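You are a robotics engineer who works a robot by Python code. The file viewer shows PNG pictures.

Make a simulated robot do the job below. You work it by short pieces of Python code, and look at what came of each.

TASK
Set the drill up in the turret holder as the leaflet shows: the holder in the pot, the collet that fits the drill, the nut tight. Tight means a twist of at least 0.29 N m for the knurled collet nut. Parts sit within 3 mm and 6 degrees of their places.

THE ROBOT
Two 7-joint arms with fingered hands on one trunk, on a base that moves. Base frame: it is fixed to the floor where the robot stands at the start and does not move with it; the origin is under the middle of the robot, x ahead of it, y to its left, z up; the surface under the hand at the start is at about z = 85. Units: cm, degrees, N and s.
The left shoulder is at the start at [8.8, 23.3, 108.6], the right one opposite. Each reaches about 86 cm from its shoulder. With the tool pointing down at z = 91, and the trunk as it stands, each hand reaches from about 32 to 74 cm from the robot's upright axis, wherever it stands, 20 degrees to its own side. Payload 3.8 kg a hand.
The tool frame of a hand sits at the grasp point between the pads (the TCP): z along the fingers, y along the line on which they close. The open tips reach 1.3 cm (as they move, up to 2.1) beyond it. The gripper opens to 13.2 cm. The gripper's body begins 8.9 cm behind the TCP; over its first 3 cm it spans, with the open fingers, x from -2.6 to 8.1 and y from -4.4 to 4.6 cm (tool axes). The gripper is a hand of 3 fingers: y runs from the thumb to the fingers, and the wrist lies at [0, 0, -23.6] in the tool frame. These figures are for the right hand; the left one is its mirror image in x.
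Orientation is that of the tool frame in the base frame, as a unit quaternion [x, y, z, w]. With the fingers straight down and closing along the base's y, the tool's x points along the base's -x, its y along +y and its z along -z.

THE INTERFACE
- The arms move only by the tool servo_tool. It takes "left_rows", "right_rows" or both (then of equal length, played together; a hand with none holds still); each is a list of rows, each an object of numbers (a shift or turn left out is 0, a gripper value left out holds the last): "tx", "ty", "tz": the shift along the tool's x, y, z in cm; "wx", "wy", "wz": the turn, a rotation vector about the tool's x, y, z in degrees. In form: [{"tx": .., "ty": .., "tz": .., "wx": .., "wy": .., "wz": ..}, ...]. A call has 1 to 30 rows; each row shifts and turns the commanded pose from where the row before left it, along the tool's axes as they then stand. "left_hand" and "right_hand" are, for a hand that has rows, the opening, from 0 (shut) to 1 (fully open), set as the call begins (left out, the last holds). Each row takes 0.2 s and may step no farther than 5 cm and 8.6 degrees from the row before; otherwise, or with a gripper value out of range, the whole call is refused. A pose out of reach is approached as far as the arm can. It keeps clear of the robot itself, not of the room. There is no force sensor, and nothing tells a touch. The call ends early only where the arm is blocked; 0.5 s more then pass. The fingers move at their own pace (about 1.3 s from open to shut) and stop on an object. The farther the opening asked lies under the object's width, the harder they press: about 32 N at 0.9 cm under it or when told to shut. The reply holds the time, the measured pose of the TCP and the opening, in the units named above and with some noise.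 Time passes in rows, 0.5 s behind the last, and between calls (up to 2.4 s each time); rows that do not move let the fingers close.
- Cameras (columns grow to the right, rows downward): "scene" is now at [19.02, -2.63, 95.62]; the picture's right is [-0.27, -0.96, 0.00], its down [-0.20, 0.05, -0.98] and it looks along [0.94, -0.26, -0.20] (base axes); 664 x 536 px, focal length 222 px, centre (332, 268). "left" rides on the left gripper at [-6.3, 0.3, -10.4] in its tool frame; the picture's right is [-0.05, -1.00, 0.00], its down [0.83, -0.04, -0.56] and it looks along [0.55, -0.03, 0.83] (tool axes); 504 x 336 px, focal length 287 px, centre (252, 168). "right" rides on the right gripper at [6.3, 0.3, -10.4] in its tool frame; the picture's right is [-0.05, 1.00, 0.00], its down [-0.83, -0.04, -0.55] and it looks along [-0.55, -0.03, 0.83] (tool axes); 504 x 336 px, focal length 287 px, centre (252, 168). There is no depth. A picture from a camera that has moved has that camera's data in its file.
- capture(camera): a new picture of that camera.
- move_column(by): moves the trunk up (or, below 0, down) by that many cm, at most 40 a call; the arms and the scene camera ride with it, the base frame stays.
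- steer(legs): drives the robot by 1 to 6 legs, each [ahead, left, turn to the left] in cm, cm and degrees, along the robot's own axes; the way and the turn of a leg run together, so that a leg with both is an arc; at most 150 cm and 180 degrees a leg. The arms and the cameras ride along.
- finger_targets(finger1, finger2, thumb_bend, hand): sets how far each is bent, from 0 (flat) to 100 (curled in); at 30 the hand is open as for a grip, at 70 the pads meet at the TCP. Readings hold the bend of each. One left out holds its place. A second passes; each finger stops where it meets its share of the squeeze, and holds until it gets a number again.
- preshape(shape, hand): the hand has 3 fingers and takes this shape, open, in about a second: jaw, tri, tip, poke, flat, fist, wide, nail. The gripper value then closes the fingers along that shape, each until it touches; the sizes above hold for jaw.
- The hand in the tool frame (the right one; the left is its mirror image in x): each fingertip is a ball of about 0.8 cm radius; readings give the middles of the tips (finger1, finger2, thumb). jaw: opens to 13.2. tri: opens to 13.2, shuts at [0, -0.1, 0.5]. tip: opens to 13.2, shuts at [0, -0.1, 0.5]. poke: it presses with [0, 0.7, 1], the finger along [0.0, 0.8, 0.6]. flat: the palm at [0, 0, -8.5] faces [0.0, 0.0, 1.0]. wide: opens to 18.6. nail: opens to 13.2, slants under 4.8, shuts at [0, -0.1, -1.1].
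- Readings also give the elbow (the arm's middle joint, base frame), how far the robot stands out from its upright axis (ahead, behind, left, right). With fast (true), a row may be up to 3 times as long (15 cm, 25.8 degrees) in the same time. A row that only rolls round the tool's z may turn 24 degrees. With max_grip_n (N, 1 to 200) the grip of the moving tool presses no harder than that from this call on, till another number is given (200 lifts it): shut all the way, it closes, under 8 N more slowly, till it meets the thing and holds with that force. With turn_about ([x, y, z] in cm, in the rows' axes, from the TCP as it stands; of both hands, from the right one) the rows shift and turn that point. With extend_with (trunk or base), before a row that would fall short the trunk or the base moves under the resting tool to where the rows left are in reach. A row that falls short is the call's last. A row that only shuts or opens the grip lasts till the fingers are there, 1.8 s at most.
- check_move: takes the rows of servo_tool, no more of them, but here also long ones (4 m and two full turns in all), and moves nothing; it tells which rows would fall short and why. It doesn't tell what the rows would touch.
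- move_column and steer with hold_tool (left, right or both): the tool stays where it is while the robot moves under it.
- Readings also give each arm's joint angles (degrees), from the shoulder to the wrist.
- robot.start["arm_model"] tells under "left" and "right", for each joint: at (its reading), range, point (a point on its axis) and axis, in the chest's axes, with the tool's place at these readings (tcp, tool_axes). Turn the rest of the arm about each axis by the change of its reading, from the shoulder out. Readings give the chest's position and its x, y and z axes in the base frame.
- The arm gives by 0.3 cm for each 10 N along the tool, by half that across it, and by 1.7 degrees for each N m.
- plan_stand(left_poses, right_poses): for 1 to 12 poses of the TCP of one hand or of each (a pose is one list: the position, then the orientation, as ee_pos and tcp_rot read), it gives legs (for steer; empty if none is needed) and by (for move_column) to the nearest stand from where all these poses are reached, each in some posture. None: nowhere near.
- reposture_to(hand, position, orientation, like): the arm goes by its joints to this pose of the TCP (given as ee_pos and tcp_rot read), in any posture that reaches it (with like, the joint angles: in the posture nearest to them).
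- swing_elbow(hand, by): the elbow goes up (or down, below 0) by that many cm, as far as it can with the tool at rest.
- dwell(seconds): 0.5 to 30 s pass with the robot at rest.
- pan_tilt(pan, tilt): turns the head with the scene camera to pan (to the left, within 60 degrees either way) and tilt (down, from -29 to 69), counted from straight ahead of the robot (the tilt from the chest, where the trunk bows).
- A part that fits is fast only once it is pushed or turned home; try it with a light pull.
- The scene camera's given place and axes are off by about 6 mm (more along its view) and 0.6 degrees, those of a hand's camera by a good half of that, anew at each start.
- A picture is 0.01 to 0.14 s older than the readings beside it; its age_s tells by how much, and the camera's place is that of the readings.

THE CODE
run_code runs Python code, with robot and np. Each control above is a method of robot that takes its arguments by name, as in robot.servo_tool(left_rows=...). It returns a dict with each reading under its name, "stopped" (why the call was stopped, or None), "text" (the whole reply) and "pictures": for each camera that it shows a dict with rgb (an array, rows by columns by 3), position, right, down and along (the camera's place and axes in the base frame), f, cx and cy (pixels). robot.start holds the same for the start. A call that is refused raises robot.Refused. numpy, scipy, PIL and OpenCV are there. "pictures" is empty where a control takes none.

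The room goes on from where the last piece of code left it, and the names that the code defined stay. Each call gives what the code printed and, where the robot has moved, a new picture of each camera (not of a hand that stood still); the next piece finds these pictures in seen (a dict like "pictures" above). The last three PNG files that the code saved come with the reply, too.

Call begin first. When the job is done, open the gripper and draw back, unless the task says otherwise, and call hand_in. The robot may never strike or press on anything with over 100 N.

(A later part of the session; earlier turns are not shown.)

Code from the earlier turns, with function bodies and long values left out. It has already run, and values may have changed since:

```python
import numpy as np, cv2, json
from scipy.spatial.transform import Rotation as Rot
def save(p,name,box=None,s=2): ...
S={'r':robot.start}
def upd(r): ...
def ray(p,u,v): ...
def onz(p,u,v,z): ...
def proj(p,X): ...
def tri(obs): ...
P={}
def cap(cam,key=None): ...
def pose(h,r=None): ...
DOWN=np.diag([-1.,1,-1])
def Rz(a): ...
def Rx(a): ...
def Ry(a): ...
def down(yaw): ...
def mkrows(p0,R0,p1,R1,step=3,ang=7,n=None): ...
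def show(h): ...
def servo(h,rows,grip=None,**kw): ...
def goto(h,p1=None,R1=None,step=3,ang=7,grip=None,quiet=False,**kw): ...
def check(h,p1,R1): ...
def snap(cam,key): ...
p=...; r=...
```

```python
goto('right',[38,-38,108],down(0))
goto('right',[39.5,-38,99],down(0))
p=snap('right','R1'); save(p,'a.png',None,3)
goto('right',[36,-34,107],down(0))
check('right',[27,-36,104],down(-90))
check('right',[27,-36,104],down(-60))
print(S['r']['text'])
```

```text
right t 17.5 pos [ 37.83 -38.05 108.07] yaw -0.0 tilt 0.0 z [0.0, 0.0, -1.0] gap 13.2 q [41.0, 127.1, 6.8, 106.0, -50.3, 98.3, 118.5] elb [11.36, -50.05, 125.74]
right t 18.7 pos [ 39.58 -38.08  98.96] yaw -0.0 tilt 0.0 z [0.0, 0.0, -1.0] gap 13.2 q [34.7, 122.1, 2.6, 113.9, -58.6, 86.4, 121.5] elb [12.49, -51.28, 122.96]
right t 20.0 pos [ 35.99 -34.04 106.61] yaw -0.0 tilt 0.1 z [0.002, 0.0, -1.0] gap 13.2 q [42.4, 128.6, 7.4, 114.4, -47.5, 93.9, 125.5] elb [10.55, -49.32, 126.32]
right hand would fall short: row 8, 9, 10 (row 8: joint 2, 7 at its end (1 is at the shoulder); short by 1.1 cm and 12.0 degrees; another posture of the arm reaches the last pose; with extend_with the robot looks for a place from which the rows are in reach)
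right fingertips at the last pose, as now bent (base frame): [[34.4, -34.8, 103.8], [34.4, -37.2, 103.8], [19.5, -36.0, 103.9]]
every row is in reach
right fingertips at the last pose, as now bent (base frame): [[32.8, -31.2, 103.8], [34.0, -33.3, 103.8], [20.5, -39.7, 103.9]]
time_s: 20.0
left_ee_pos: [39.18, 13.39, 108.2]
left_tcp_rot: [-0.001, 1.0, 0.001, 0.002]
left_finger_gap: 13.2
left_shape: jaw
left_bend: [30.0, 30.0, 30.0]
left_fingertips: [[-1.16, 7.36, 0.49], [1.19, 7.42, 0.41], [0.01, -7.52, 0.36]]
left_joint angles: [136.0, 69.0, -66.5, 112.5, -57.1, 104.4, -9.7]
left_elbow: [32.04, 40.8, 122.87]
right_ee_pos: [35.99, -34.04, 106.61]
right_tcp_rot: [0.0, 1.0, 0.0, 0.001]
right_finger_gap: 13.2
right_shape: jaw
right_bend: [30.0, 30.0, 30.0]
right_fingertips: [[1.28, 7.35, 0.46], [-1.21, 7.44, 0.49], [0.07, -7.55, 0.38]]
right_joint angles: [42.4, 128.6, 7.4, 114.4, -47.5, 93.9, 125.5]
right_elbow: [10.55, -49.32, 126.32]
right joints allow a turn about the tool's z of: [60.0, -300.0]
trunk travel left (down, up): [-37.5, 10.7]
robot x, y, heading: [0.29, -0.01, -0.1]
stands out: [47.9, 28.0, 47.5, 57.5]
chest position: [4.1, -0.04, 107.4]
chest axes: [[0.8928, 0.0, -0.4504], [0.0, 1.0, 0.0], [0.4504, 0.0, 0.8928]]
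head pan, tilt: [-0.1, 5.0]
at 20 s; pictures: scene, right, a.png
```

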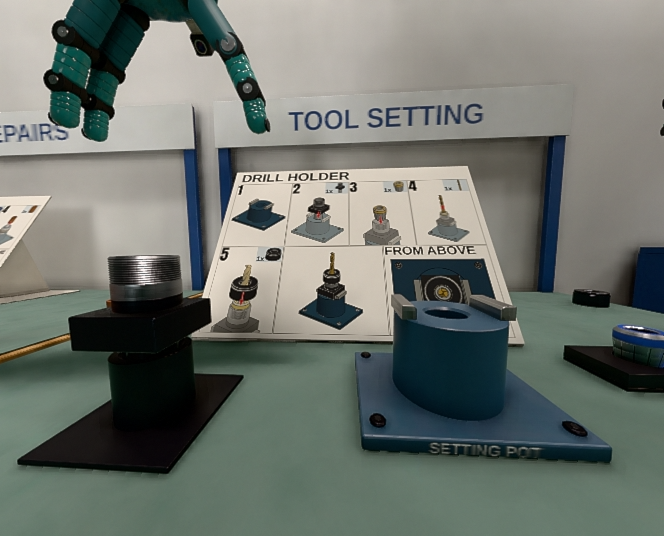

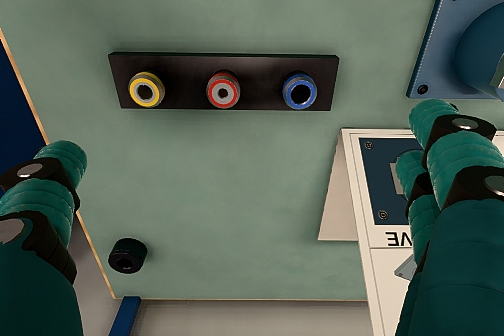

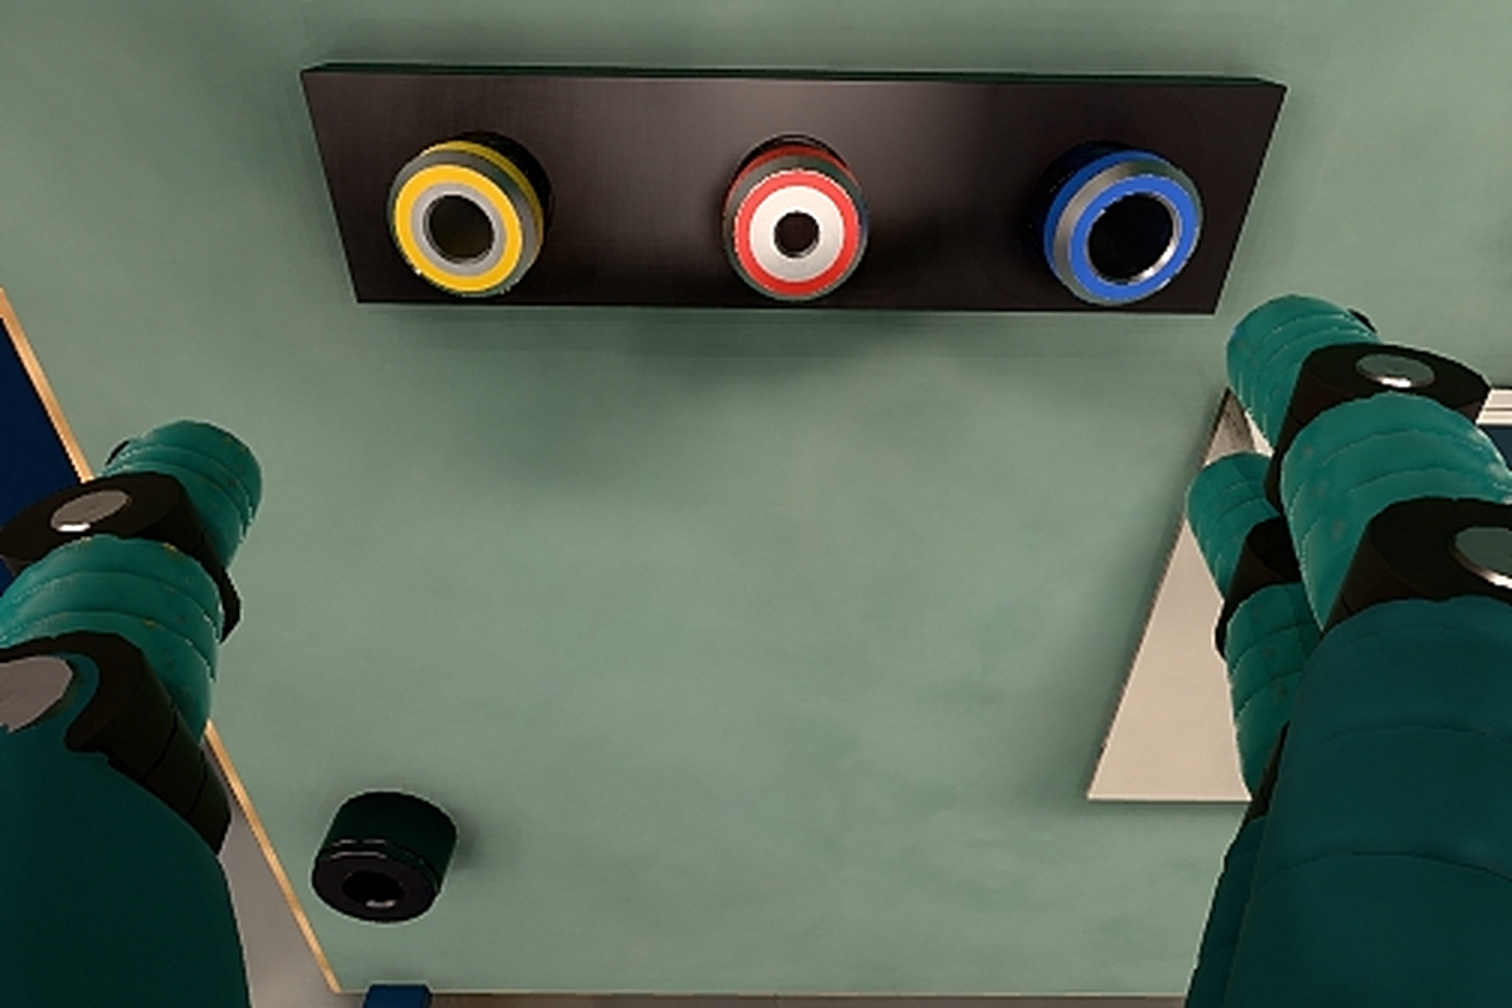

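```python
snap('right','R2')
pot=np.array([36.7,-9.1,0])
goto('right',[36,-22,104],down(20))
for i,y in enumerate([0,90,180,270]):
    t=pot+Rz(y)@np.array([-3.,0,0])+[0,0,101]
    if y>0:
        goto('right',pot+Rz(y-45)@np.array([-3.,0,0])+[0,0,101],down(y-45),quiet=True)
    r=goto('right',t,down(y))
    if r['stopped']: break
    robot.dwell(seconds=0.5)
    snap('right','Rp%d'%y)
def sheet(keys,name,s=1.5,cols=2):
    ims=[np.asarray(P[k]['rgb']) for k in keys]
    while len(ims)%cols: ims.append(ims[0]*0)
    im=np.vstack([np.hstack(ims[i:i+cols]) for i in range(0,len(ims),cols)])
    save({'rgb':im},name,None,s)
sheet([k for k in P if k.startswith('Rp')],'a.png')
```

```text
right t 21.5 pos [ 36.02 -22.08 104.35] yaw 20.1 tilt 0.3 z [-0.001, -0.004, -1.0] gap 13.2 q [15.7, 140.2, 35.8, 118.6, -40.8, 80.8, 120.0] elb [15.53, -43.99, 131.01]
right t 23.3 pos [ 34.4  -11.4  101.62] yaw 3.1 tilt 0.2 z [-0.0, 0.004, -1.0] gap 13.2 q [-31.3, 146.7, 91.5, 119.0, -55.2, 87.3, 167.2] elb [26.82, -40.29, 124.63]
right t 27.3 pos [ 36.69 -12.16 101.16] yaw 90.2 tilt 0.2 z [0.0, -0.003, -1.0] gap 13.2 q [-32.0, 146.7, 90.0, 115.4, -56.7, 88.3, 76.3] elb [27.2, -40.41, 124.26]
right t 28.8 pos [ 37.09 -12.15 101.26] yaw 96.2 tilt 0.5 z [0.008, 0.003, -1.0] gap 13.2 q [-28.2, 146.5, 85.2, 115.1, -55.5, 85.7, 68.4] elb [26.82, -40.41, 125.26]
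right t 30.7 pos [ 37.05 -11.82 101.06] yaw 113.3 tilt 0.6 z [0.006, 0.008, -1.0] gap 13.2 q [-33.4, 146.9, 90.8, 115.0, -57.6, 87.8, 53.0] elb [27.45, -40.25, 124.02]
at 31 s; pictures: scene, right, a.png
```

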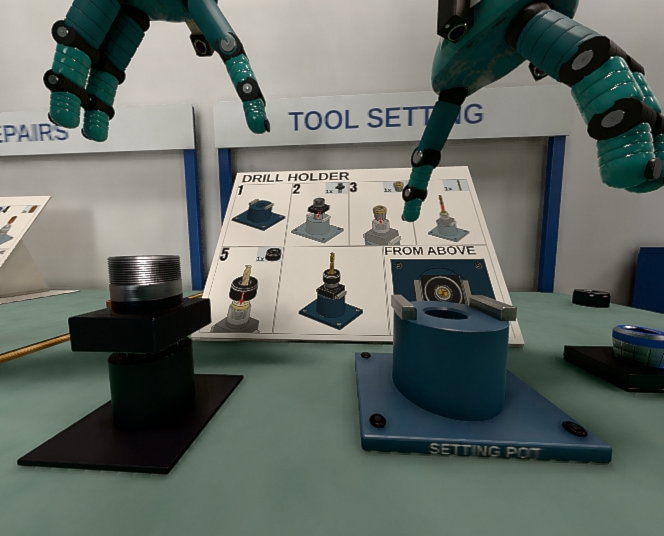

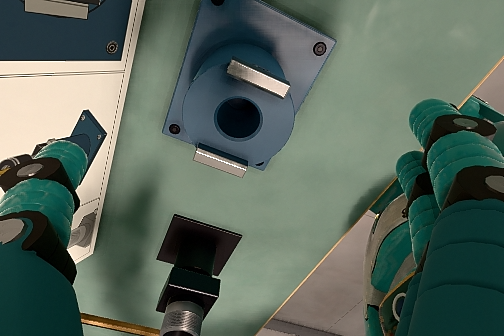

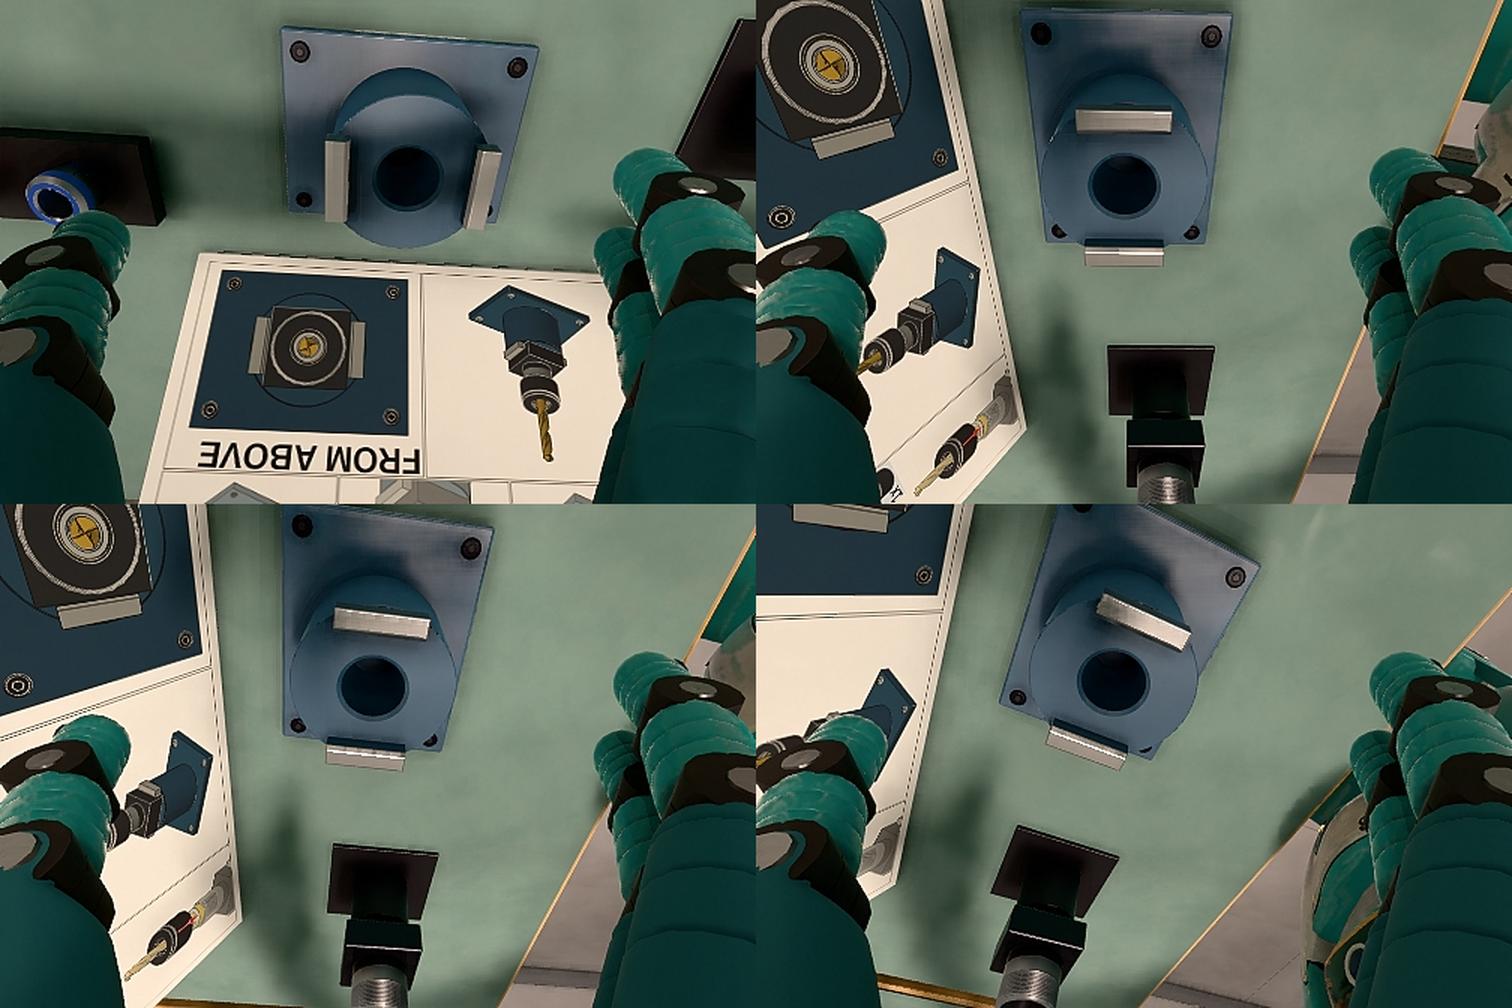

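```python
print(r['text'][:600])
AM=robot.start['arm_model']
def chest(r=None):
    r=r or S['r']; return np.array(r['chest position'],float),np.array(r['chest axes'],float).T
def fk(h,q,ch=None,full=False):
    m=AM[h]; R=np.eye(3); t=np.zeros(3); pts=[]
    for i in range(7):
        a=np.array(m['axis'][i]);a=a/np.linalg.norm(a);p=np.array(m['point'][i])
        pts.append(R@p+t)
        Ri=Rot.from_rotvec(a*np.radians(q[i]-m['at'][i])).as_matrix()
        t=R@(p-Ri@p)+t; R=R@Ri
    cp,cR=ch or chest()
    pos=cR@(R@np.array(m['tcp'])+t)+cp; Rt=cR@R@np.array(m['tool_axes']).T
    if full: return pos,Rt,np.array([cR@x+cp for x in pts])
    return pos,Rt
for k in ['L1','L2','R1','Rp0','Rp90']:
    rd=P[k]['rd'];h=P[k]['cam']
    p_,R_,pts=fk(h,rd[h+'_joint angles'],chest(rd),True); p0,R0=pose(h,rd)
    print(k,p_-p0,np.degrees(Rot.from_matrix(R_.T@R0).as_rotvec()),pts[3],rd[h+'_elbow'])
from scipy.optimize import least_squares
def iks(h,pos,R,n=25,ch=None,seed=0):
    rg=np.array(AM[h]['range']); rs=np.random.RandomState(seed); out=[]
    mid=rg.mean(1); hw=(rg[:,1]-rg[:,0])/2
    def f(q):
        p_,R_=fk(h,q,ch)
        return np.r_[p_-pos,Rot.from_matrix(R.T@R_).as_rotvec()*30,0.05*((q-mid)/hw)**3]
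    for i in range(n):
        s=least_squares(f,rg[:,0]+rs.rand(7)*2*hw,bounds=(rg[:,0],rg[:,1]),max_nfev=60)
        if np.linalg.norm(s.fun[:6])<0.05 and not any(np.abs(s.x-o).max()<8 for o in out): out.append(s.x)
    return out
for h in ['left','right']:
    print(h)
    for q in iks(h,np.array([36.7,-9.1,99]),down(0),20): print(np.round(q),fk(h,q,full=True)[2][3])
```

```text
time_s: 30.7
left_ee_pos: [39.27, 13.28, 108.19]
left_tcp_rot: [0.0, 1.0, 0.001, 0.002]
left_finger_gap: 13.2
left_shape: jaw
left_bend: [30.0, 30.0, 30.0]
left_fingertips: [[-1.16, 7.36, 0.49], [1.19, 7.42, 0.41], [0.01, -7.52, 0.36]]
left_joint angles: [136.0, 69.0, -66.5, 112.5, -57.2, 104.3, -9.7]
left_elbow: [31.9, 40.66, 122.77]
right_ee_pos: [37.05, -11.82, 101.06]
right_tcp_rot: [0.835, -0.55, 0.0, -0.005]
right_finger_gap: 13.2
right_shape: jaw
right_bend: [30.0, 30.0, 30.0]
right_fingertips: [[1.28, 7.35, 0.46], [-1.21, 7.44, 0.49], [0.07, -7.55, 0.38]]
right_joint angles: [-33.4, 14
L1 [-0.145 -0.036 -0.043] [-0.07   0.077  0.107] [ 37.192  25.796 123.893] [37.41, 25.76, 123.98]
L2 [-0.042 -0.097  0.059] [-0.035  0.109 -0.021] [ 31.772  40.92  122.884] [32.04, 40.9, 122.97]
R1 [-0.026  0.097  0.001] [-0.037  0.06   0.055] [ 12.805 -51.411 122.909] [12.49, -51.28, 122.96]
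Rp0 [ 0.06   0.003 -0.099] [-0.099 -0.033  0.007] [ 27.054 -40.428 124.813] [26.82, -40.29, 124.63]
Rp90 [-0.038 -0.051 -0.012] [ 0.026 -0.081 -0.042] [ 27.255 -40.508 124.171] [27.2, -40.41, 124.26]
left
[ 132.   29.  -68.   99.  108.  -96. -169.] [ 39.453  20.407 118.618]
[140.  31. -78.  99. -65.  87.   7.] [ 37.895  20.783 122.72 ]
[ 163.   30. -107.   99.  138.  -67.  172.] [ 30.798  18.538 132.432]
[130.  28. -65.  98. -74.  99.  12.] [ 39.857  20.126 117.132]
right
[ 154.   65. -101.  124.  -57.   76.  172.] [ 30.183 -37.705 128.483]
[ 112.   55.  -48.  124.  -71.  108. -172.] [ 37.83  -37.154 112.317]
[124.  62. -64. 124. 114. -97.   3.] [ 35.721 -38.624 117.972]
at 31 s; pictures: none, as the robot has not moved
```

```python
def upd(r):
    S['r']=r
    if r.get('stopped'): print('STOPPED:',r['stopped'])
    for l in r['text'].split('\n'):
        key=l.split(':')[0]
        if key not in r and 'joints allow' not in l and l.strip(): print('  >>',l)
    return r
print([l for l in r['text'].split('\n') if l.split(':')[0] not in r])
goto('right',[37,-20,106],down(113))
goto('right',[37,-34,112],down(150))
def quat(R): return Rot.from_matrix(R).as_quat().tolist()
sol=iks('right',np.array([38,-32,112]),down(180),25)
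for q in sol: print(np.round(q),fk('right',q,full=True)[2][3])
```

```text
[]
right t 32.4 pos [ 36.86 -19.98 106.28] yaw 112.6 tilt 0.5 z [0.006, 0.006, -1.0] gap 13.2 q [-29.5, 134.3, 92.1, 113.3, -54.2, 98.5, 43.7] elb [23.01, -45.95, 123.43]
right t 34.1 pos [ 36.91 -33.96 111.75] yaw 150.1 tilt 0.3 z [-0.003, 0.005, -1.0] gap 13.2 q [-22.5, 119.9, 88.0, 101.8, -56.9, 115.1, -14.9] elb [16.78, -51.14, 121.23]
[ 23. 131.  32. 102. -45. 101. -53.] [ 13.658 -47.521 127.772]
[ 28. 134.  25. 103. 137. -99. 124.] [ 12.743 -46.598 129.018]
[ 144.   97.  -76.  110.  124. -115.  141.] [ 19.633 -50.975 121.585]
[ 154.   -6.   88.  110. -126. -109.   10.] [ 30.805  -5.2   124.487]
[ 162.   -6.   98.  110.   50.  102. -164.] [ 28.079  -4.921 127.69 ]
[  22.  130.   34.  102.  134. -102.  127.] [ 13.881 -47.706 127.488]
[143.  97. -76. 110. -56. 115. -39.] [ 19.641 -50.98  121.565]
[   7.  126.   53.  101.  130. -107.  132.] [ 15.724 -48.97  125.117]
at 34 s; pictures: scene, right
```

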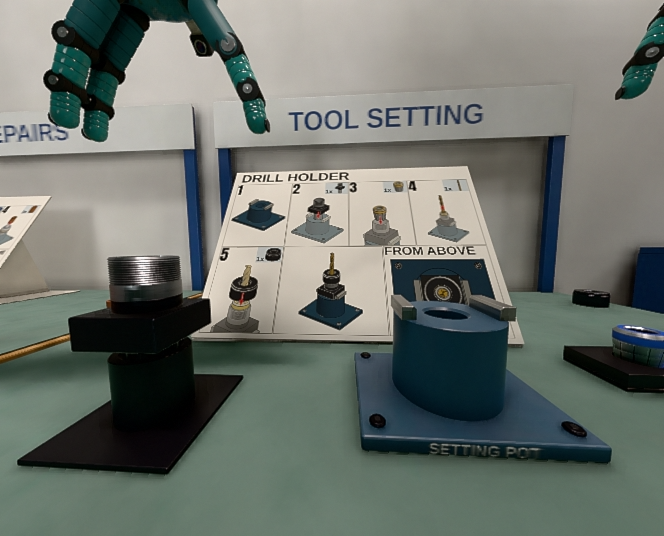

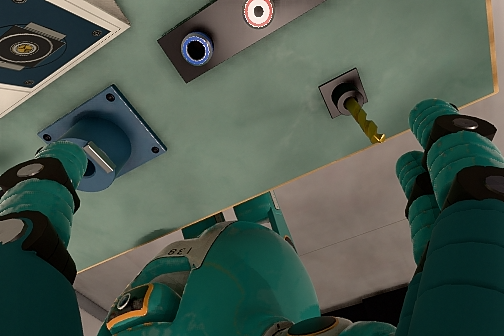

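```python
snap('right','R3')
def ik1(h,pos,R,q0,ch=None):
    rg=np.array(AM[h]['range']);mid=rg.mean(1); hw=(rg[:,1]-rg[:,0])/2
    def f(q):
        p_,R_=fk(h,q,ch)
        return np.r_[(p_-pos)*10,Rot.from_matrix(R.T@R_).as_rotvec()*300,0.5*((q-mid)/hw)**5]
    s=least_squares(f,np.clip(q0,rg[:,0]+.1,rg[:,1]-.1),bounds=(rg[:,0],rg[:,1]),max_nfev=300)
    return s.x,np.linalg.norm(s.fun[:6])/10
cp,cR=chest()
for dz in [0,6]:
  for pos in [[36.7,-9.1,97],[36.7,-9.1,111],[39,-44.8,89],[25,-41,97],[25,-41,104],[38,-30,108]]:
    q,e=ik1('right',np.array(pos),down(180),[140,70,-76,110,-60,100,0],(cp+[0,0,dz],cR))
    print(dz,pos,np.round(q),round(e,2))
```

```text
0 [36.7, -9.1, 97] [135.  64. -81. 126. -65.  85.  -0.] 0.0
0 [36.7, -9.1, 111] [149.  64. -76. 110. -50. 100.  -7.] 0.0
0 [39, -44.8, 89] [ 64. 119. -45. 116. -70.  74. -67.] 0.0
0 [25, -41, 97] [115. 140. -72. 140. -63.  94. -63.] 0.0
0 [25, -41, 104] [108. 139. -54. 132. -52. 102. -63.] 0.0
0 [38, -30, 108] [144.  98. -82. 117. -57. 107. -36.] 0.0
6 [36.7, -9.1, 97] [129.  63. -85. 129. -74.  80.   3.] 0.0
6 [36.7, -9.1, 111] [143.  65. -78. 118. -56.  93.  -4.] 0.0
6 [39, -44.8, 89] [ 48. 115. -38. 117. -76.  66. -65.] 0.0
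6 [25, -41, 97] [ 146.  142. -107.  144.  -80.  101.  -58.] 0.01
6 [25, -41, 104] [115. 140. -70. 139. -61.  95. -63.] 0.0
6 [38, -30, 108] [134. 101. -80. 124. -62.  99. -36.] 0.0
at 34 s; pictures: none, as the robot has not moved
```

```python
qa=np.array(S['r']['right_joint angles'])
qb,e=ik1('right',np.array([38,-30,110]),down(180),[140,90,-76,110,-60,100,-30]); print(qb,e)
for s in np.linspace(0,1,9):
    p_,R_,pts=fk('right',qa+(qb-qa)*s,full=True); print(round(s,2),p_,R_[:,2],pts[3],pts[5])
```

```text
[146.797  96.736 -82.135 113.878 -55.938 109.846 -36.147] 0.0001570256857106703
0.0 [ 37.059 -33.994 111.788] [-0.002  0.004 -1.   ] [ 16.799 -50.932 121.307] [ 37.102 -34.099 135.427]
0.12 [ 36.411 -36.127 111.906] [ 0.029 -0.008 -0.999] [ 14.728 -51.766 121.248] [ 35.711 -35.937 135.534]
0.25 [ 36.067 -37.687 111.357] [ 0.047  0.014 -0.999] [ 13.435 -52.693 120.232] [ 34.95  -38.031 134.967]
0.38 [ 36.203 -38.229 110.357] [ 0.051  0.057 -0.997] [ 13.237 -53.462 118.774] [ 34.983 -39.59  133.926]
0.5 [ 36.791 -37.578 109.314] [ 0.043  0.102 -0.994] [ 14.143 -53.855 117.487] [ 35.772 -39.985 132.808]
0.62 [ 37.575 -35.899 108.627] [ 0.025  0.128 -0.991] [ 15.851 -53.733 116.936] [ 36.984 -38.921 132.065]
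0.75 [ 38.196 -33.655 108.524] [ 0.005  0.121 -0.993] [ 17.809 -53.081 117.496] [ 38.073 -36.52  131.989]
0.88 [ 38.373 -31.481 109.018] [-0.006  0.076 -0.997] [ 19.347 -52.006 119.253] [ 38.508 -33.297 132.587]
1.0 [ 38. -30. 110.] [ 0. -0. -1.] [ 19.835 -50.72  121.973] [ 37.996 -30.007 133.639]
at 34 s; pictures: none, as the robot has not moved
```

```python
r=upd(robot.reposture_to(hand='right',position=[38,-30,110],orientation=quat(down(180)),like=[float(x) for x in qb])); show('right')
snap('right','R4')
goto('right',[39.7,-12,102],down(180))
robot.dwell(seconds=0.5); snap('right','Rq180')
print(S['r']['text'])
```

```text
right t 40.0 pos [ 38.01 -30.06 109.96] yaw 180.0 tilt 0.2 z [-0.002, 0.002, -1.0] gap 13.2 q [-66.1, 126.6, 128.1, 107.6, -64.5, 114.2, -35.4] elb [20.16, -50.0, 120.49]
right t 41.9 pos [ 39.41 -13.7  102.93] yaw 179.9 tilt 0.2 z [0.004, -0.0, -1.0] gap 13.2 q [-39.3, 146.6, 91.0, 110.5, -60.4, 89.4, -19.1] elb [27.2, -41.16, 125.44]
time_s: 41.9
left_ee_pos: [39.25, 13.23, 108.21]
left_tcp_rot: [0.0, 1.0, 0.001, 0.002]
left_finger_gap: 13.2
left_shape: jaw
left_bend: [30.0, 30.0, 30.0]
left_fingertips: [[-1.16, 7.36, 0.49], [1.19, 7.42, 0.41], [0.01, -7.52, 0.36]]
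left_joint angles: [127.8, 67.7, -63.0, 114.2, -60.5, 103.9, -8.8]
left_elbow: [32.23, 41.05, 123.37]
right_ee_pos: [39.41, -13.7, 102.93]
right_tcp_rot: [1.0, -0.001, 0.002, 0.0]
right_finger_gap: 13.2
right_shape: jaw
right_bend: [30.0, 30.0, 30.0]
right_fingertips: [[1.28, 7.35, 0.46], [-1.21, 7.44, 0.49], [0.07, -7.55, 0.38]]
right_joint angles: [-39.3, 146.6, 91.0, 110.5, -60.4, 89.4, -19.1]
right_elbow: [27.2, -41.16, 125.44]
right hand out of reach, approached as far as the arm can: row 7 (row 7: joint 2 at its end (1 is at the shoulder); short by 1.7 cm and 0.0 degrees)
right joints allow a turn about the tool's z of: [190.0, -150.0]
trunk travel left (down, up): [-39.7, 8.4]
robot x, y, heading: [0.29, -0.01, -0.1]
stands out: [48.2, 28.0, 47.7, 47.7]
chest position: [3.49, -0.05, 109.64]
chest axes: [[0.9113, 0.0, -0.4118], [0.0, 1.0, 0.0002], [0.4118, -0.0002, 0.9113]]
head pan, tilt: [-0.1, 5.0]
at 42 s; pictures: scene, right
```

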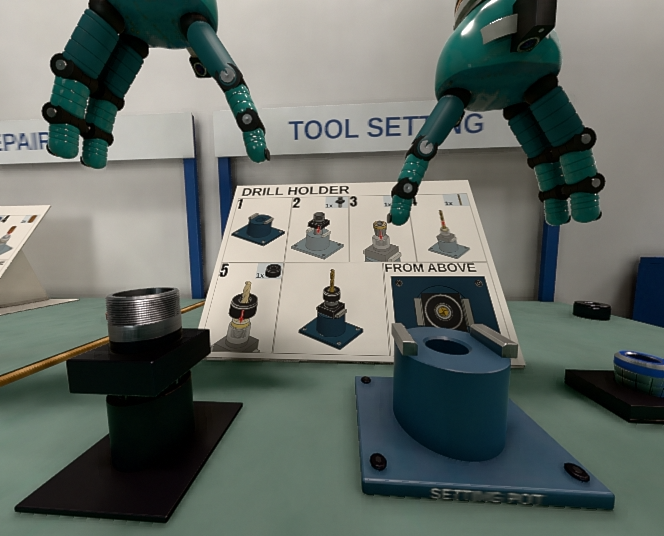

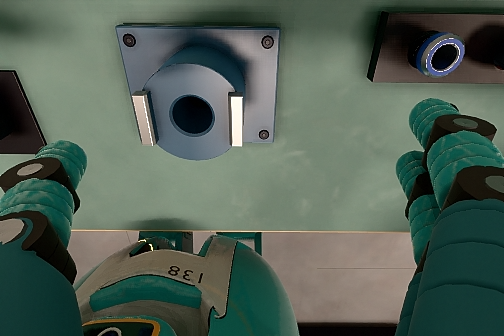

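```python
def upd(r):
    S['r']=r
    if r.get('stopped'): print('STOPPED:',r['stopped'])
    for l in r['text'].split('\n'):
        key=l.split(':')[0]
        if key not in robot.start and 'joints allow' not in l and l.strip(): print('  >>',l)
    return r
goto('right',[42,-28,107],down(180))
qa=np.array(S['r']['right_joint angles'])
qb,e=ik1('right',np.array([43,-24,106]),down(180),[140,90,-76,110,-60,100,-30]); print(qb,e)
for s in np.linspace(0,1,9):
    p_,R_,pts=fk('right',qa+(qb-qa)*s,full=True); print(round(s,2),p_,R_[:,2],pts[3],pts[5])
```

```text
right t 44.0 pos [ 42.   -28.1  106.79] yaw 179.9 tilt 0.3 z [0.004, 0.002, -1.0] gap 13.2 q [-36.7, 129.1, 90.0, 102.9, -61.5, 101.8, -40.9] elb [21.21, -47.93, 123.19]
[141.448  85.058 -88.617 111.694 -60.86   97.417 -32.944] 5.5217688032166075e-05
0.0 [ 41.92  -28.063 106.826] [ 0.002 -0.    -1.   ] [ 21.038 -48.178 122.96 ] [ 41.877 -28.069 130.466]
0.12 [ 41.344 -33.027 108.56 ] [ 0.065 -0.04  -0.997] [ 17.044 -49.791 124.128] [ 39.796 -32.091 132.131]
0.25 [ 40.561 -36.882 108.787] [ 0.101 -0.009 -0.995] [ 13.995 -51.66  123.024] [ 38.164 -36.67  132.305]
0.38 [ 40.336 -38.567 107.531] [ 0.113  0.07  -0.991] [ 12.854 -53.28  120.495] [ 37.662 -40.24  130.959]
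0.5 [ 41.013 -37.603 105.662] [ 0.098  0.163 -0.982] [ 13.961 -54.152 117.791] [ 38.689 -41.471 128.868]
0.62 [ 42.189 -34.351 104.241] [ 0.058  0.227 -0.972] [ 16.907 -53.931 116.209] [ 40.818 -39.72  127.222]
0.75 [ 43.106 -29.98  103.84 ] [ 0.009  0.226 -0.974] [ 20.632 -52.528 116.696] [ 42.894 -35.326 126.866]
0.88 [ 43.33  -26.062 104.459] [-0.019  0.146 -0.989] [ 23.736 -50.146 119.557] [ 43.765 -29.526 127.84 ]
1.0 [ 43. -24. 106.] [ 0. -0. -1.] [ 24.878 -47.221 124.367] [ 42.996 -24.007 129.64 ]
at 44 s; pictures: scene, right
```

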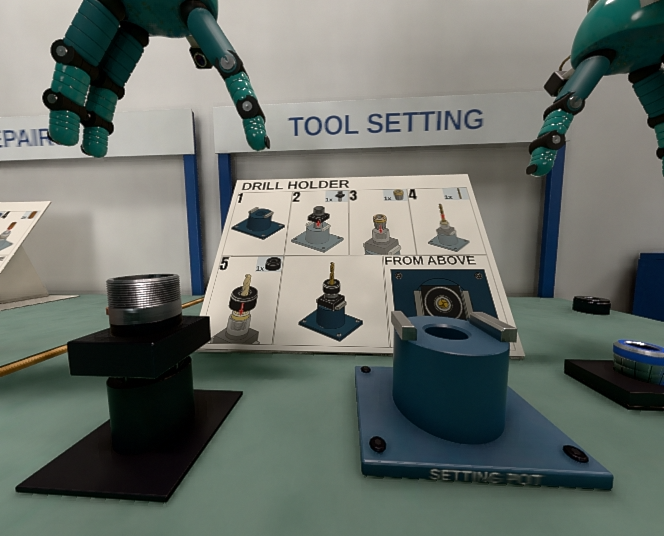

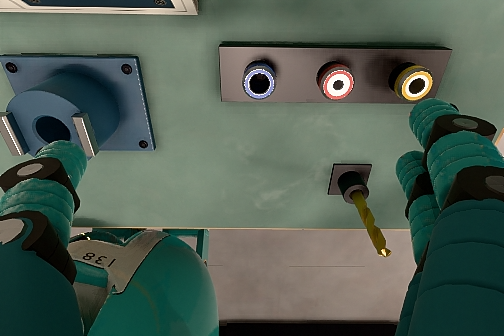

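```python
snap('right','R5')
r=upd(robot.reposture_to(hand='right',position=[43,-24,106],orientation=quat(down(180)),like=[float(x) for x in qb])); show('right')
print(r['text'])
```

```text
right t 50.6 pos [ 43.   -23.91 106.02] yaw 179.9 tilt 0.0 z [0.0, -0.0, -1.0] gap 13.2 q [138.6, 85.0, -84.4, 111.7, -61.2, 98.9, -32.0] elb [25.12, -47.02, 123.74]
time_s: 50.6
left_ee_pos: [39.25, 13.29, 108.23]
left_tcp_rot: [-0.001, 1.0, 0.001, 0.002]
left_finger_gap: 13.2
left_shape: jaw
left_bend: [30.0, 30.0, 30.0]
left_fingertips: [[-1.16, 7.36, 0.49], [1.19, 7.42, 0.41], [0.01, -7.52, 0.36]]
left_joint angles: [130.2, 67.9, -62.7, 113.5, -59.4, 105.1, -8.6]
left_elbow: [32.32, 40.78, 122.52]
right_ee_pos: [43.0, -23.91, 106.02]
right_tcp_rot: [1.0, -0.001, 0.0, 0.0]
right_finger_gap: 13.2
right_shape: jaw
right_bend: [30.0, 30.0, 30.0]
right_fingertips: [[1.28, 7.35, 0.46], [-1.21, 7.44, 0.49], [0.07, -7.55, 0.38]]
right_joint angles: [138.6, 85.0, -84.4, 111.7, -61.2, 98.9, -32.0]
right_elbow: [25.12, -47.02, 123.74]
trunk travel left (down, up): [-38.8, 9.3]
robot x, y, heading: [0.29, -0.01, -0.1]
stands out: [51.7, 28.0, 47.7, 54.4]
chest position: [3.75, -0.02, 108.66]
chest axes: [[0.9028, 0.0, -0.4301], [0.0, 1.0, -0.0001], [0.4301, 0.0001, 0.9028]]
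head pan, tilt: [-0.1, 5.0]
at 51 s; pictures: scene, right
```

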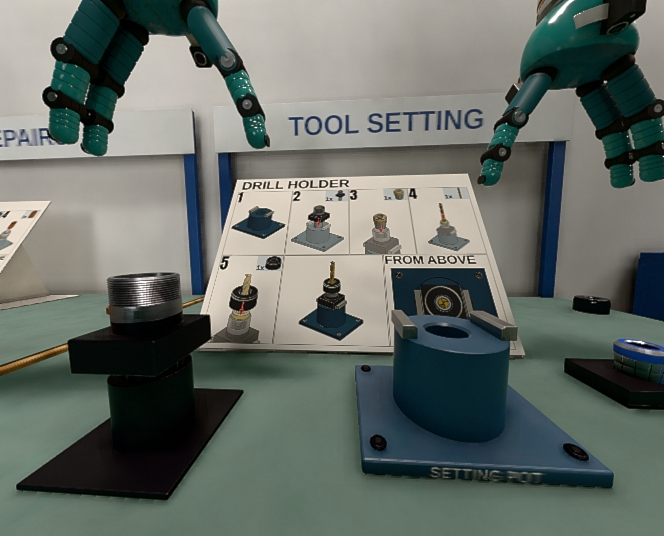

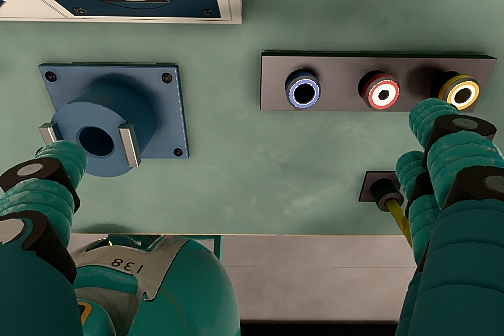

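```python
snap('right','R6')
goto('left',[39,22,108],down(0))
for y in [180,225,270,315]:
    r=goto('right',pot+Rz(y)@np.array([-3.,0,0])+[0,0,101],down(y))
    robot.dwell(seconds=0.5); snap('right','Rr%d'%y)
snap('scene','s2')
goto('right',[39,-12,103],down(250))
goto('right',[40,-32,106],down(180))
for y in [0,-70,70,140]:
    if y==70: goto('left',pot+[3,0,101],down(0))
    r=goto('left',pot+Rz(y)@np.array([3.,0,0])+[0,0,102],down(y)) if y else (goto('left',[39.7,-5,108],down(0)),goto('left',[39.7,-9.1,102],down(0)))
    robot.dwell(seconds=0.5); snap('left','Lp%d'%y)
sheet(['Rr180','Rr225','Rr270','Rr315'],'a.png'); sheet(['Lp0','Lp-70','Lp70','Lp140'],'b.png')
```

```text
left t 51.7 pos [ 38.81  21.97 107.93] yaw -0.0 tilt 0.1 z [0.002, 0.0, -1.0] gap 13.2 q [129.6, 83.6, -62.8, 116.8, -57.4, 107.4, -20.3] elb [27.2, 47.11, 121.05]
right t 53.4 pos [ 39.47  -8.89 100.94] yaw 179.9 tilt 0.1 z [-0.0, -0.002, -1.0] gap 13.2 q [140.8, 63.9, -84.6, 117.3, -60.8, 87.3, -7.7] elb [33.02, -38.25, 124.33]
right t 55.7 pos [ 39.1   -7.2  101.23] yaw -134.8 tilt 0.1 z [0.002, 0.001, -1.0] gap 13.2 q [135.7, 60.3, -77.1, 116.3, -62.9, 90.9, -48.8] elb [34.71, -36.67, 123.19]
right t 57.9 pos [ 36.51  -6.23 100.95] yaw -89.7 tilt 0.3 z [0.004, 0.001, -1.0] gap 13.2 q [131.5, 57.8, -70.2, 120.2, -63.9, 93.1, -86.6] elb [35.57, -35.93, 121.38]
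right t 60.3 pos [ 34.54  -6.99 100.97] yaw -45.2 tilt 0.2 z [0.001, -0.003, -1.0] gap 13.2 q [128.3, 57.9, -64.4, 123.8, -63.4, 96.2, -126.8] elb [36.21, -36.39, 120.29]
right t 63.1 pos [ 39.22 -11.74 103.14] yaw -110.4 tilt 0.4 z [-0.007, 0.003, -1.0] gap 13.2 q [131.6, 67.5, -70.6, 117.9, -61.6, 96.8, -76.9] elb [32.86, -40.57, 121.86]
right t 65.6 pos [ 39.86 -32.26 105.84] yaw -179.8 tilt 0.4 z [0.006, 0.002, -1.0] gap 13.2 q [132.0, 99.7, -75.0, 115.2, -62.0, 105.6, -41.4] elb [19.08, -51.97, 119.77]
left t 68.1 pos [ 39.72  -5.33 107.78] yaw -0.1 tilt 0.3 z [0.004, 0.004, -1.0] gap 13.2 q [141.3, 36.8, -70.4, 91.2, -62.2, 100.3, -0.1] elb [36.9, 23.57, 125.04]
left t 69.1 pos [ 39.65  -9.09 102.04] yaw -0.1 tilt 0.3 z [0.004, 0.002, -1.0] gap 13.2 q [137.7, 30.6, -73.4, 91.1, -67.2, 94.6, 2.5] elb [37.9, 20.5, 121.89]
left t 72.0 pos [ 37.71 -11.67 102.15] yaw -69.8 tilt 0.5 z [-0.006, -0.005, -1.0] gap 13.2 q [133.8, 24.4, -65.9, 89.2, -71.9, 99.7, -62.5] elb [38.74, 17.86, 119.74]
left t 74.8 pos [ 39.75  -9.09 101.07] yaw 0.1 tilt 0.2 z [0.0, -0.004, -1.0] gap 13.2 q [135.4, 30.3, -73.5, 91.9, -68.8, 93.6, 2.9] elb [38.52, 20.86, 121.82]
left t 77.2 pos [ 37.65  -6.32 101.95] yaw 70.0 tilt 0.3 z [0.002, 0.004, -1.0] gap 13.2 q [142.6, 36.7, -81.0, 100.1, -61.3, 86.9, 73.1] elb [36.63, 23.46, 125.87]
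left t 80.3 pos [ 34.6   -7.14 101.91] yaw 140.1 tilt 0.2 z [0.004, -0.001, -1.0] gap 13.2 q [154.1, 36.5, -91.6, 103.8, -52.1, 76.7, 142.2] elb [33.28, 21.98, 130.54]
at 81 s; pictures: scene, right, left, a.png, b.png
```

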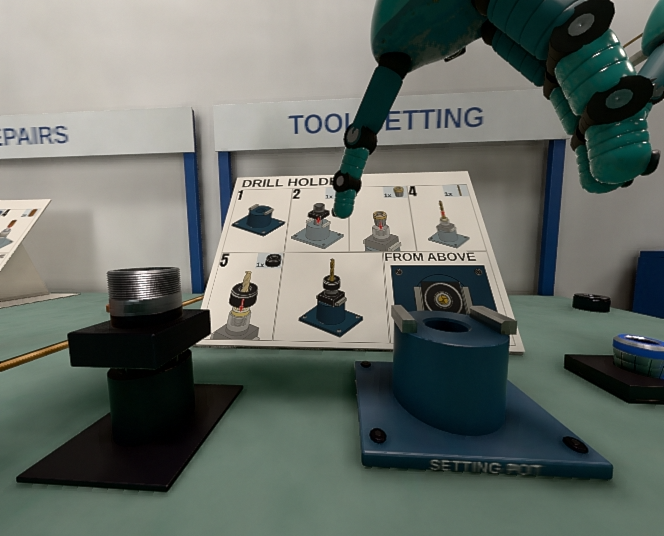

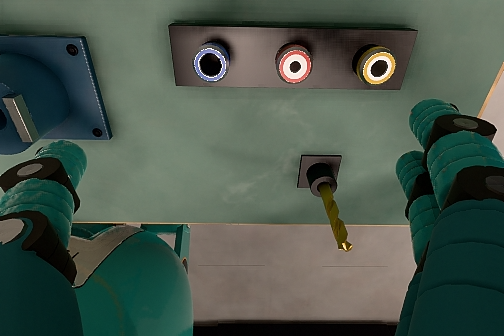

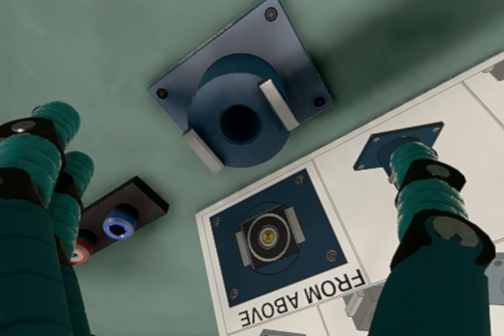

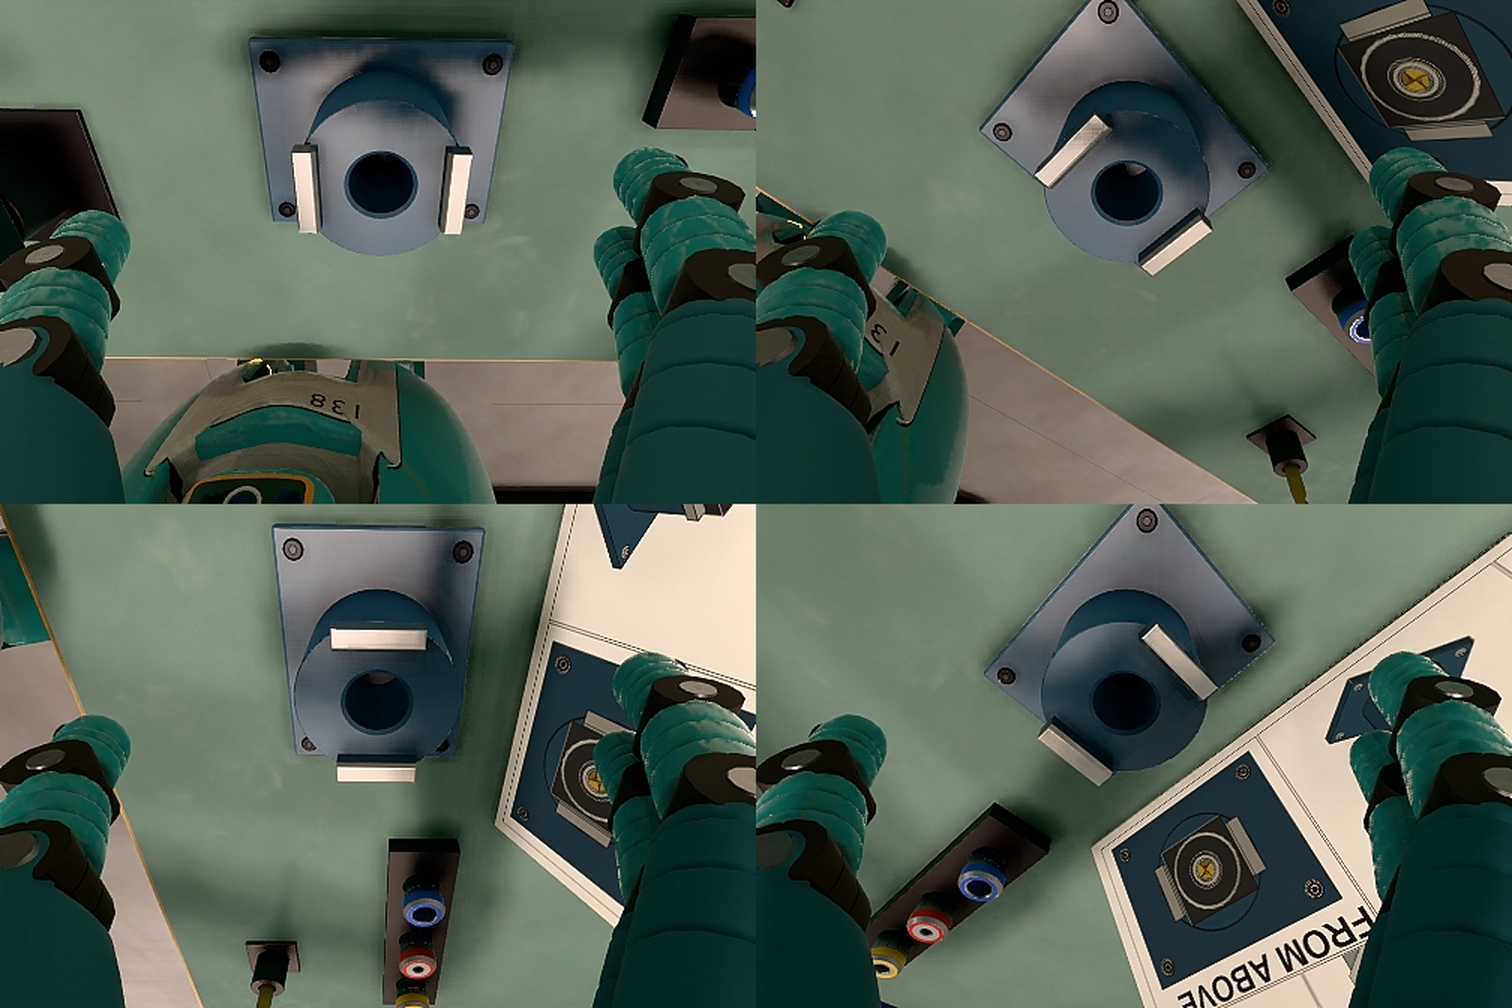

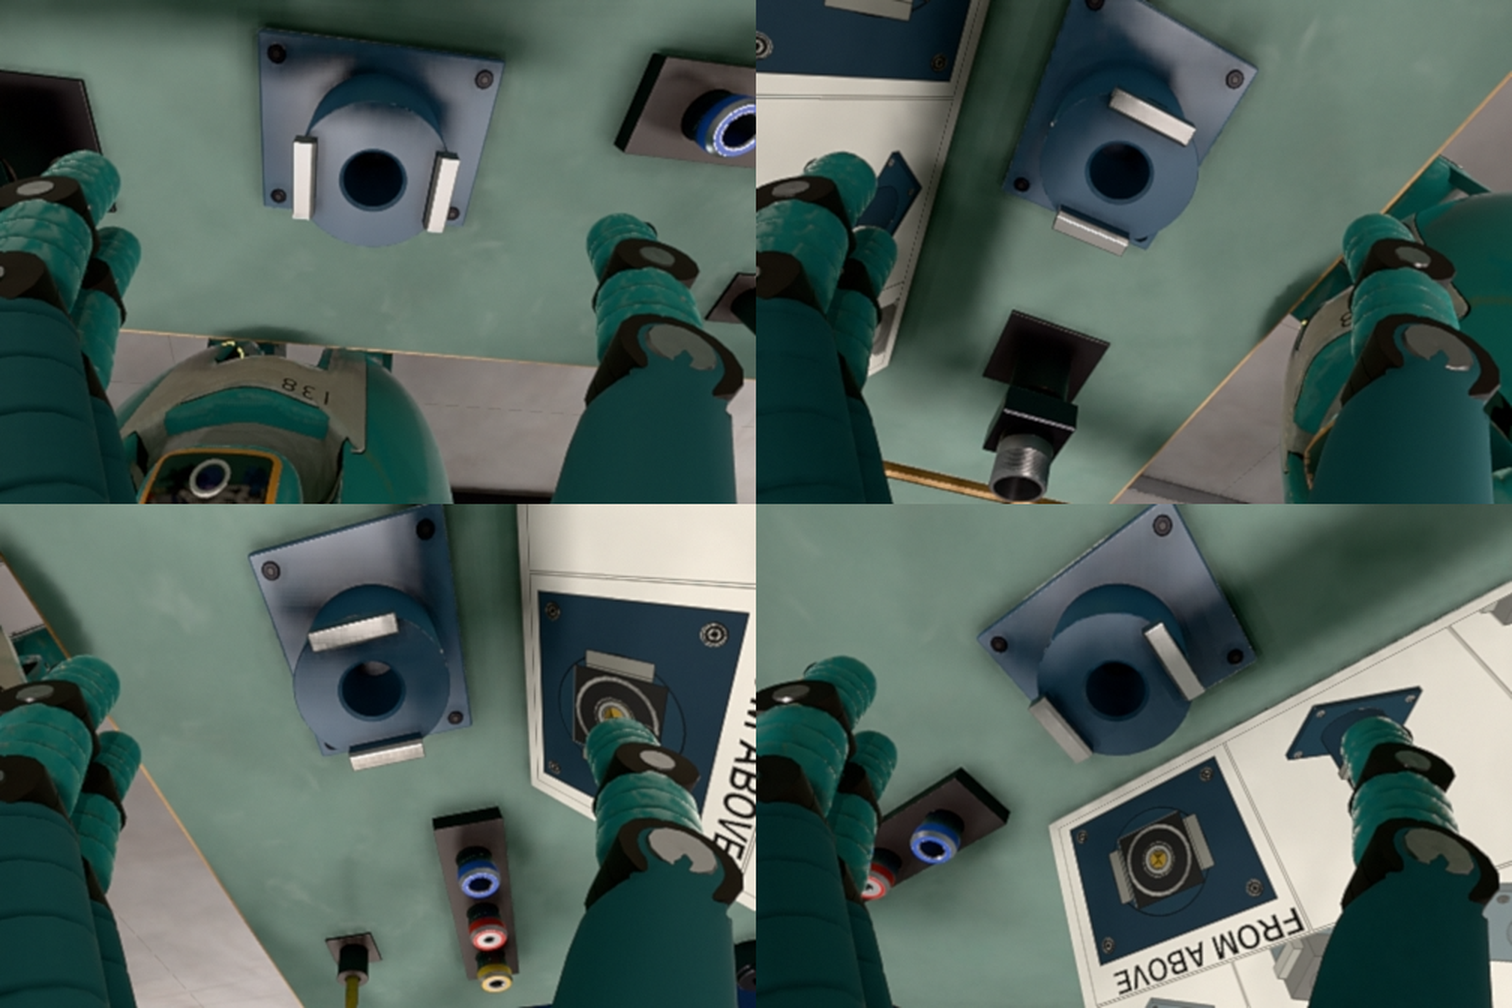

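```python
def T(k,U,V,ox=0,oy=0,s=1.5): return (P[k],(U-ox)/s,(V-oy)/s)
print('hole',tri([T('Rr180',381,184),T('Rr225',1127,191,756),T('Rr270',377,702,0,504),T('Rr315',1124,703,756,504),T('Rp0',408,178),T('Rp90',1123,184,756)]))
print('hole L',tri([T('Lp0',372,179),T('Lp-70',1119,173,756),T('Lp70',371,690,0,504),T('Lp140',1115,690,756,504)]))
print('BL',tri([T('Rr180',269,62),T('Rr225',1108,11,756),T('Rr270',463,551,0,504),T('Rr315',1252,643,756,504)]))
print('FL',tri([T('Rr225',1002,132,756),T('Rr270',293,549,0,504),T('Rr315',1146,520,756,504),T('Rp0',517,68)]))
print('BR',tri([T('Rr180',492,64),T('Rr225',1247,170,756),T('Rp0',304,200),T('Rp90',1041,34,756)]))
print('FR',tri([T('Rr180',472,211),T('Rr315',1006,676,756,504),T('Rp0',299,51),T('Rp90',1211,37,756)]))
save(P['Rr180'],'a.png',(150,10,360,180),7)
save(P['Rr270'],'b.png',(150,10,360,195),7)
save(P['s2'],'c.png',(340,280,630,500),5)
```

```text
hole (array([36.613, -9.426, 92.041]), [[6.4, 0.4], [3.6, 2.1], [4.8, -0.5], [5.6, -0.8], [5.2, -1.6], [7.5, 0.3]])
hole L (array([36.703, -9.208, 92.117]), [[5.9, 2.4], [7.4, 2.3], [5.5, -1.1], [8.5, -1.7]])
BL (array([41.336, -3.514, 86.372]), [[5.4, 2.8], [0.6, 2.2], [2.5, -1.1], [4.8, -2.6]])
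FL (array([32.306, -3.183, 86.215]), [[3.7, 2.9], [3.0, 1.5], [3.2, -0.9], [4.5, -4.6]])
BR (array([ 40.852, -15.649,  86.358]), [[5.1, -0.5], [3.1, -0.6], [5.4, 0.3], [4.4, -0.0]])
FR (array([ 31.806, -15.203,  86.457]), [[4.6, 0.1], [5.0, 0.9], [4.9, 0.5], [6.2, -2.2]])
at 81 s; pictures: a.png, b.png, c.png
```

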